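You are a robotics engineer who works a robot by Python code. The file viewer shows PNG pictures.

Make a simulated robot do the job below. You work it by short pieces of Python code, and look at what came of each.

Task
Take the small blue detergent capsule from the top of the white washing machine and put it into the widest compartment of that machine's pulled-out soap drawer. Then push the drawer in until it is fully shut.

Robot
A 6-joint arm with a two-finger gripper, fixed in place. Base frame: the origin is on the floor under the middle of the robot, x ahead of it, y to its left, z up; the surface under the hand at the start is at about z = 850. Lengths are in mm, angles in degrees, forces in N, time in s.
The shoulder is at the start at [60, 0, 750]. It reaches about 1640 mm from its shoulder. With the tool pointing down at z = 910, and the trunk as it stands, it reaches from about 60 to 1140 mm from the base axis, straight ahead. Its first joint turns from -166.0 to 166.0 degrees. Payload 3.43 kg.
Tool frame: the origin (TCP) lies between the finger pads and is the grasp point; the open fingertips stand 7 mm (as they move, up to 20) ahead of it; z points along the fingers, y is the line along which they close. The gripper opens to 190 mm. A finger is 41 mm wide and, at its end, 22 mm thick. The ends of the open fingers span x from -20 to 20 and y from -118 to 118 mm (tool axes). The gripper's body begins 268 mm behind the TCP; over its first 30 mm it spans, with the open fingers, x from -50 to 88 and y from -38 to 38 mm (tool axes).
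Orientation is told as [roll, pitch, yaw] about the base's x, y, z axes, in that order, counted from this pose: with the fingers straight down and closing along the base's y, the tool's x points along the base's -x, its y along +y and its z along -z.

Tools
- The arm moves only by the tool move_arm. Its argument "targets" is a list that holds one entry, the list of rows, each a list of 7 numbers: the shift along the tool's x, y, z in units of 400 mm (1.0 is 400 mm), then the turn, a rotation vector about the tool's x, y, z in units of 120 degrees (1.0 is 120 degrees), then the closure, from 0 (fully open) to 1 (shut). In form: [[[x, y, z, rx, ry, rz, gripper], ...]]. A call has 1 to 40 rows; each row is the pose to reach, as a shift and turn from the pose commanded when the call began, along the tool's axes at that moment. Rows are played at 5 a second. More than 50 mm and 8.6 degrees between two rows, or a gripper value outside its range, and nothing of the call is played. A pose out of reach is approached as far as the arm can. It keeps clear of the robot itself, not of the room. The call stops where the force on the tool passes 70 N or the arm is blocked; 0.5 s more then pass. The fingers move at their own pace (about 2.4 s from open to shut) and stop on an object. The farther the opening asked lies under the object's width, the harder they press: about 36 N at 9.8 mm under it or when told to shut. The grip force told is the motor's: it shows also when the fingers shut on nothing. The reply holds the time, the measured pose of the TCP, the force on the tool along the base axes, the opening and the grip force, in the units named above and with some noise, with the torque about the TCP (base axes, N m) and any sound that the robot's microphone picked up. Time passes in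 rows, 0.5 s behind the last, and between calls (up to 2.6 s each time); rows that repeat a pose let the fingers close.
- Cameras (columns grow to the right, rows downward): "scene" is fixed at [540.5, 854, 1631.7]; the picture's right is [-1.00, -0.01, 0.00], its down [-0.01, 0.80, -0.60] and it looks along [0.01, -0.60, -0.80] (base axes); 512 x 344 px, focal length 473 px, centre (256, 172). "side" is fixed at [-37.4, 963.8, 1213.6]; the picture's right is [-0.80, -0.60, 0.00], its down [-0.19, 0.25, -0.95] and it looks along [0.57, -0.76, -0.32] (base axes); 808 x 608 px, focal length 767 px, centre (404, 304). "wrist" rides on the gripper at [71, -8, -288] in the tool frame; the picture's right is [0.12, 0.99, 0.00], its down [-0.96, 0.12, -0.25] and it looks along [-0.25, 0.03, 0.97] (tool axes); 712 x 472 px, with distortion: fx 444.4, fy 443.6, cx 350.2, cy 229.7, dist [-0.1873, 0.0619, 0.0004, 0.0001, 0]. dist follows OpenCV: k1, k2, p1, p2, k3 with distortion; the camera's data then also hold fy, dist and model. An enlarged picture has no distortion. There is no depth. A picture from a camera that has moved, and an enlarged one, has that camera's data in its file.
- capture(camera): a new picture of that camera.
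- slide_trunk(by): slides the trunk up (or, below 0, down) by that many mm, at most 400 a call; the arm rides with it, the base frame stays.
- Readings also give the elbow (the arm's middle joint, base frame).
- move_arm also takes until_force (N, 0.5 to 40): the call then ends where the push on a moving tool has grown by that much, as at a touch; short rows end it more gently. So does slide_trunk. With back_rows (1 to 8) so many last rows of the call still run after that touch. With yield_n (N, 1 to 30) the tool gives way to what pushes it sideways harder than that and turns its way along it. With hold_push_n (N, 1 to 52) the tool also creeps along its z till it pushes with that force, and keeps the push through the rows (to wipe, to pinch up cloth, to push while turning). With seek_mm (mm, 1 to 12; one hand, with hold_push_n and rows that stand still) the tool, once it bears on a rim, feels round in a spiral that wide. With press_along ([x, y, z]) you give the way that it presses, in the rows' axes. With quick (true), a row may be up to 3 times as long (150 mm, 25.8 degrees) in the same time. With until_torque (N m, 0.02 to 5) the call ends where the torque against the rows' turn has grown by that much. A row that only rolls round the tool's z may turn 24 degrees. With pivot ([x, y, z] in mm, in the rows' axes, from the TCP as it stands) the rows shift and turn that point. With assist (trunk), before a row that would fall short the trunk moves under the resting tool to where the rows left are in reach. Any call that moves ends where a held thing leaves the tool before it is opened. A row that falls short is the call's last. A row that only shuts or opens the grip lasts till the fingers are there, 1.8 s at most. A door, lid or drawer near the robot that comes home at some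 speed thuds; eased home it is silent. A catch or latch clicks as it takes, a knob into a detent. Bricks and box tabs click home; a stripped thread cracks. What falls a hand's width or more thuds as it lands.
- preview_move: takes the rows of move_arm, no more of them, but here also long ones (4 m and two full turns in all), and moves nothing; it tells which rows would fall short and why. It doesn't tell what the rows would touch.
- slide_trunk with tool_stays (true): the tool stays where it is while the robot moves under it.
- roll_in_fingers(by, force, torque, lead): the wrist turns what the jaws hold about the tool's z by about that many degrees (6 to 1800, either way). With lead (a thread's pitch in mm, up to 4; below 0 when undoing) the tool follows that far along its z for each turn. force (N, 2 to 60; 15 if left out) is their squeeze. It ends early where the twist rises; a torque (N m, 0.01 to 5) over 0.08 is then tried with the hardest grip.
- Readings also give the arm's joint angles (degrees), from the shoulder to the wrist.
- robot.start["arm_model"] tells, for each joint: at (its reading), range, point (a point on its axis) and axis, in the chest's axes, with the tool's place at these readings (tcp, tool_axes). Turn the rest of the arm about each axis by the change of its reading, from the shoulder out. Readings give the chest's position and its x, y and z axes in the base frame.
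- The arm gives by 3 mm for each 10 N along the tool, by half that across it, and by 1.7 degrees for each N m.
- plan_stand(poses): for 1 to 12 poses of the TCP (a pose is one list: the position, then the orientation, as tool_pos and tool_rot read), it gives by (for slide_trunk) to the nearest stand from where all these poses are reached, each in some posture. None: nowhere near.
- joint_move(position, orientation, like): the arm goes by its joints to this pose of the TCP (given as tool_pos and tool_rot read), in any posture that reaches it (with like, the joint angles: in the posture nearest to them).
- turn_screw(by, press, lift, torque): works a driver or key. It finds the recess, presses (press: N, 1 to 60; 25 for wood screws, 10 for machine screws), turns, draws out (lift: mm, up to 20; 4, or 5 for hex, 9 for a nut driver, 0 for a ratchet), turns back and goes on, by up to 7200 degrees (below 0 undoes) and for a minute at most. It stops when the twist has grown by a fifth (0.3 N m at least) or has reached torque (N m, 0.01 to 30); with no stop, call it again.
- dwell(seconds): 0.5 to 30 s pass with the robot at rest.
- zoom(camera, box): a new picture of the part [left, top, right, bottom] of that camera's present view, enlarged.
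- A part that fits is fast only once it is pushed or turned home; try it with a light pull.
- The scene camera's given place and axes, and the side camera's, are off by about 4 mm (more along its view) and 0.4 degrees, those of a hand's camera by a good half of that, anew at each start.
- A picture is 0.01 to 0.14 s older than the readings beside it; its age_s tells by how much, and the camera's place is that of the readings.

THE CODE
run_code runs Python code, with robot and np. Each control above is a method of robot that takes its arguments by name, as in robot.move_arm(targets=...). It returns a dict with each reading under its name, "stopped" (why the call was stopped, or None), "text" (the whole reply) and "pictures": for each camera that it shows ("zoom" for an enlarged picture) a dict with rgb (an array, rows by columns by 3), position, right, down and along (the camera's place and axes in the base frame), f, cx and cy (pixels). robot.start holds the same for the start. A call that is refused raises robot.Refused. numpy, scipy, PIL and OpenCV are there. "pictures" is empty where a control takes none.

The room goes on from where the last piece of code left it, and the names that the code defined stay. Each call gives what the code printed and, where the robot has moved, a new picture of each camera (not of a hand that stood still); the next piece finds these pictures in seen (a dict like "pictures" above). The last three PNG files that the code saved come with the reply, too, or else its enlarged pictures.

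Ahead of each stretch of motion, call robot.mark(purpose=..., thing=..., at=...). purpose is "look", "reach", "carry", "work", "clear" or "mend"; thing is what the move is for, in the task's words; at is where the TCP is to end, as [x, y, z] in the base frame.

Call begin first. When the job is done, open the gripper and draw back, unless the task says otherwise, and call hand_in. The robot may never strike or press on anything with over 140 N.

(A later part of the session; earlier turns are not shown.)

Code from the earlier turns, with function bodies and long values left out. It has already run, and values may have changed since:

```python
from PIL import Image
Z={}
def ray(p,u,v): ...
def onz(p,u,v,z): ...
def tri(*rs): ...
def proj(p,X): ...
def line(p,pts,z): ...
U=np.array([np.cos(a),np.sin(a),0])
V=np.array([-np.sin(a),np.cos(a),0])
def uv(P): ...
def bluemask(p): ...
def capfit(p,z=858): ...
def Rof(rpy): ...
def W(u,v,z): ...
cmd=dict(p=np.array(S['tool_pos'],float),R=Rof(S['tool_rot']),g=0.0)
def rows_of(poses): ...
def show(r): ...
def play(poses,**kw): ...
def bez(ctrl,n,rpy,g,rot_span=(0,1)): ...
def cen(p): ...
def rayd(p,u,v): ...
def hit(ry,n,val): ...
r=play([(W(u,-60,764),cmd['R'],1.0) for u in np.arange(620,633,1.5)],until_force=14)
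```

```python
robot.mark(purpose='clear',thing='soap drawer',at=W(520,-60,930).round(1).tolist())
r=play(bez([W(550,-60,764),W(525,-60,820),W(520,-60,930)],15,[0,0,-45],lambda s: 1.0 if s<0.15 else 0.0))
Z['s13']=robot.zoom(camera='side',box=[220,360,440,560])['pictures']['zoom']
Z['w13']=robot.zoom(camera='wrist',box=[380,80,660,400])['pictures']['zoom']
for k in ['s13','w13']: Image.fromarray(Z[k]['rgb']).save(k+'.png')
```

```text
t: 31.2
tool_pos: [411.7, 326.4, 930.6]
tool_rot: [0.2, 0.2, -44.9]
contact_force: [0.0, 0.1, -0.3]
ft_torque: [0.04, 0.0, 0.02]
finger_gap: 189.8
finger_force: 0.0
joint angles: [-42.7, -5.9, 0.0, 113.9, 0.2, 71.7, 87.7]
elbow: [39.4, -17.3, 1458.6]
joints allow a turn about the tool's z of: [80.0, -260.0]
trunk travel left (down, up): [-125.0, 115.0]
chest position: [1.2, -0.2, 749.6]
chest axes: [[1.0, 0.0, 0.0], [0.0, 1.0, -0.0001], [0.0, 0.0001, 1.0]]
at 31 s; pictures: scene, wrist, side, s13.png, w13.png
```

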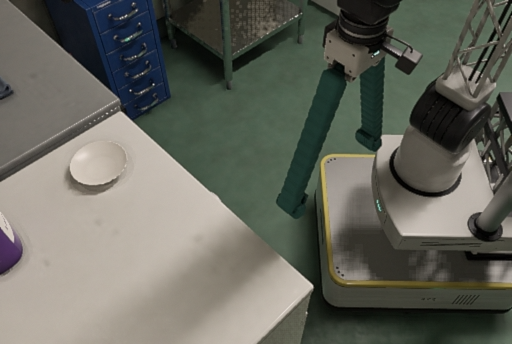

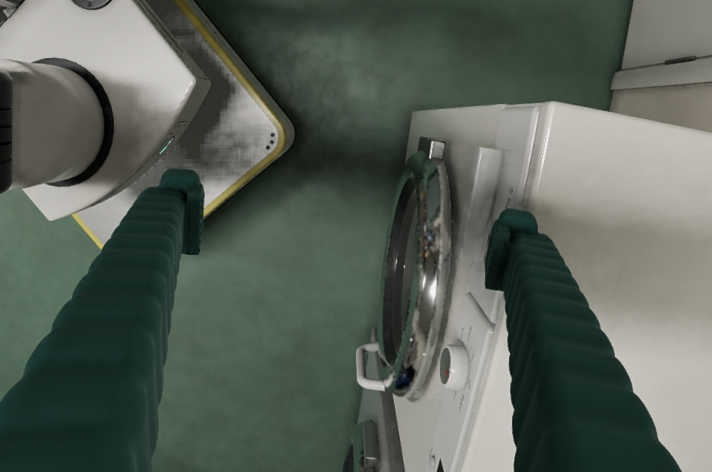

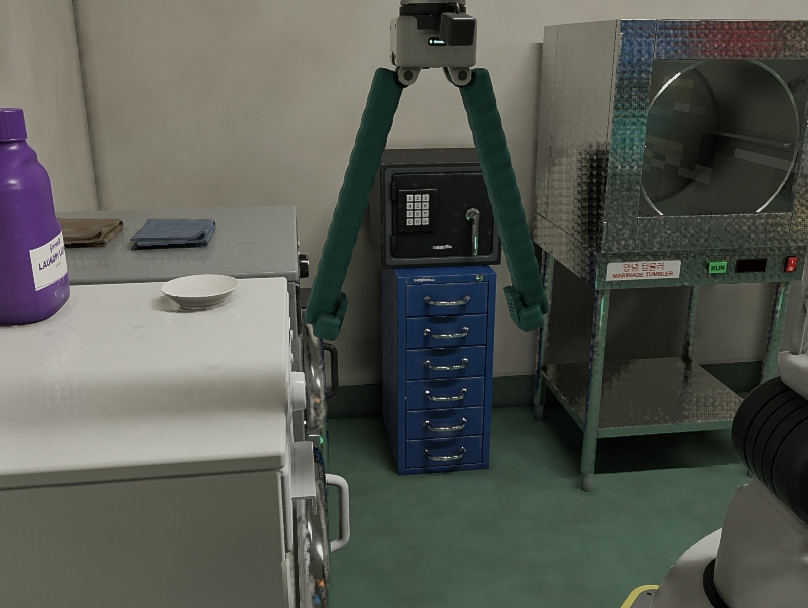

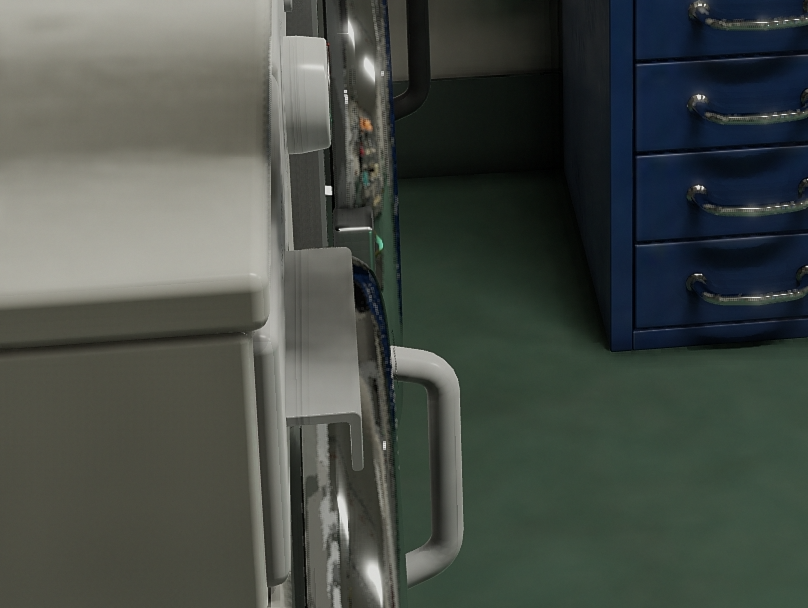

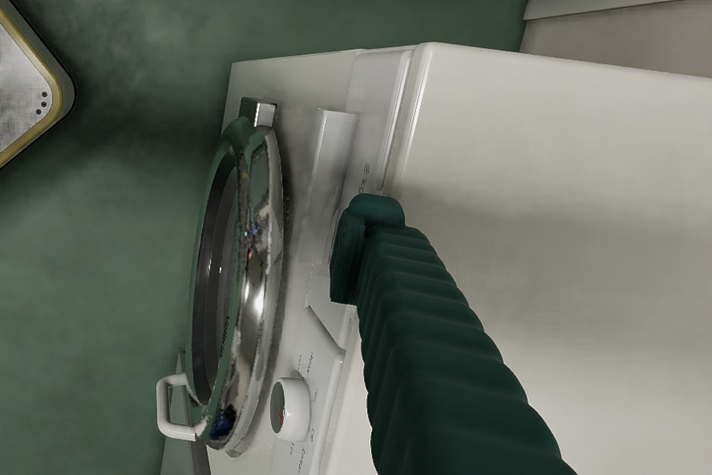

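```python
Z['w14']=robot.zoom(camera='wrist',box=[425,270,545,370])['pictures']['zoom']
Z['s14']=robot.zoom(camera='side',box=[240,345,360,465])['pictures']['zoom']
for k in ['w14','s14']: Image.fromarray(Z[k]['rgb']).save(k+'.png')
```

```text
at 31 s; pictures: w14.png, s14.png
```

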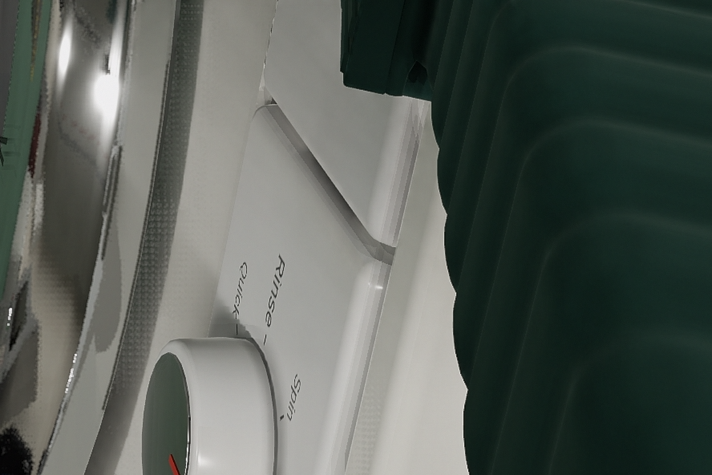

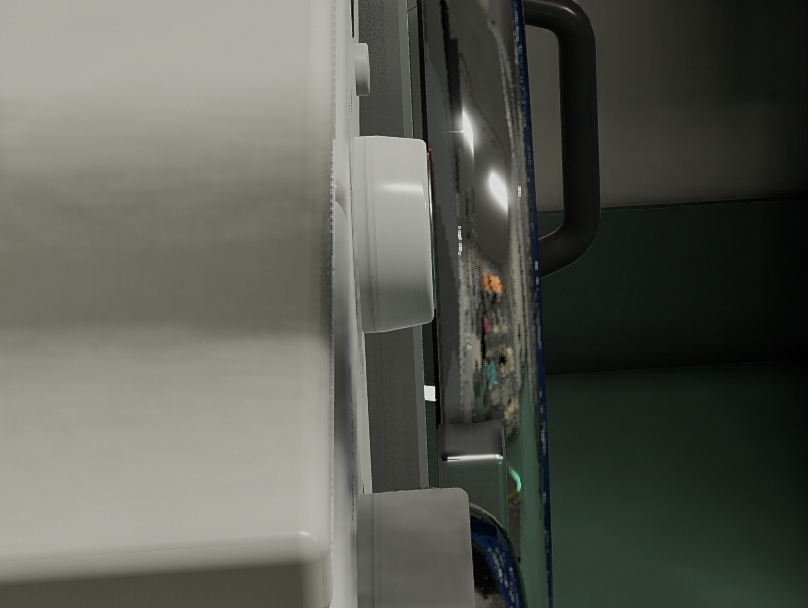

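Request:
hand_in()

```text
Handed in.
```

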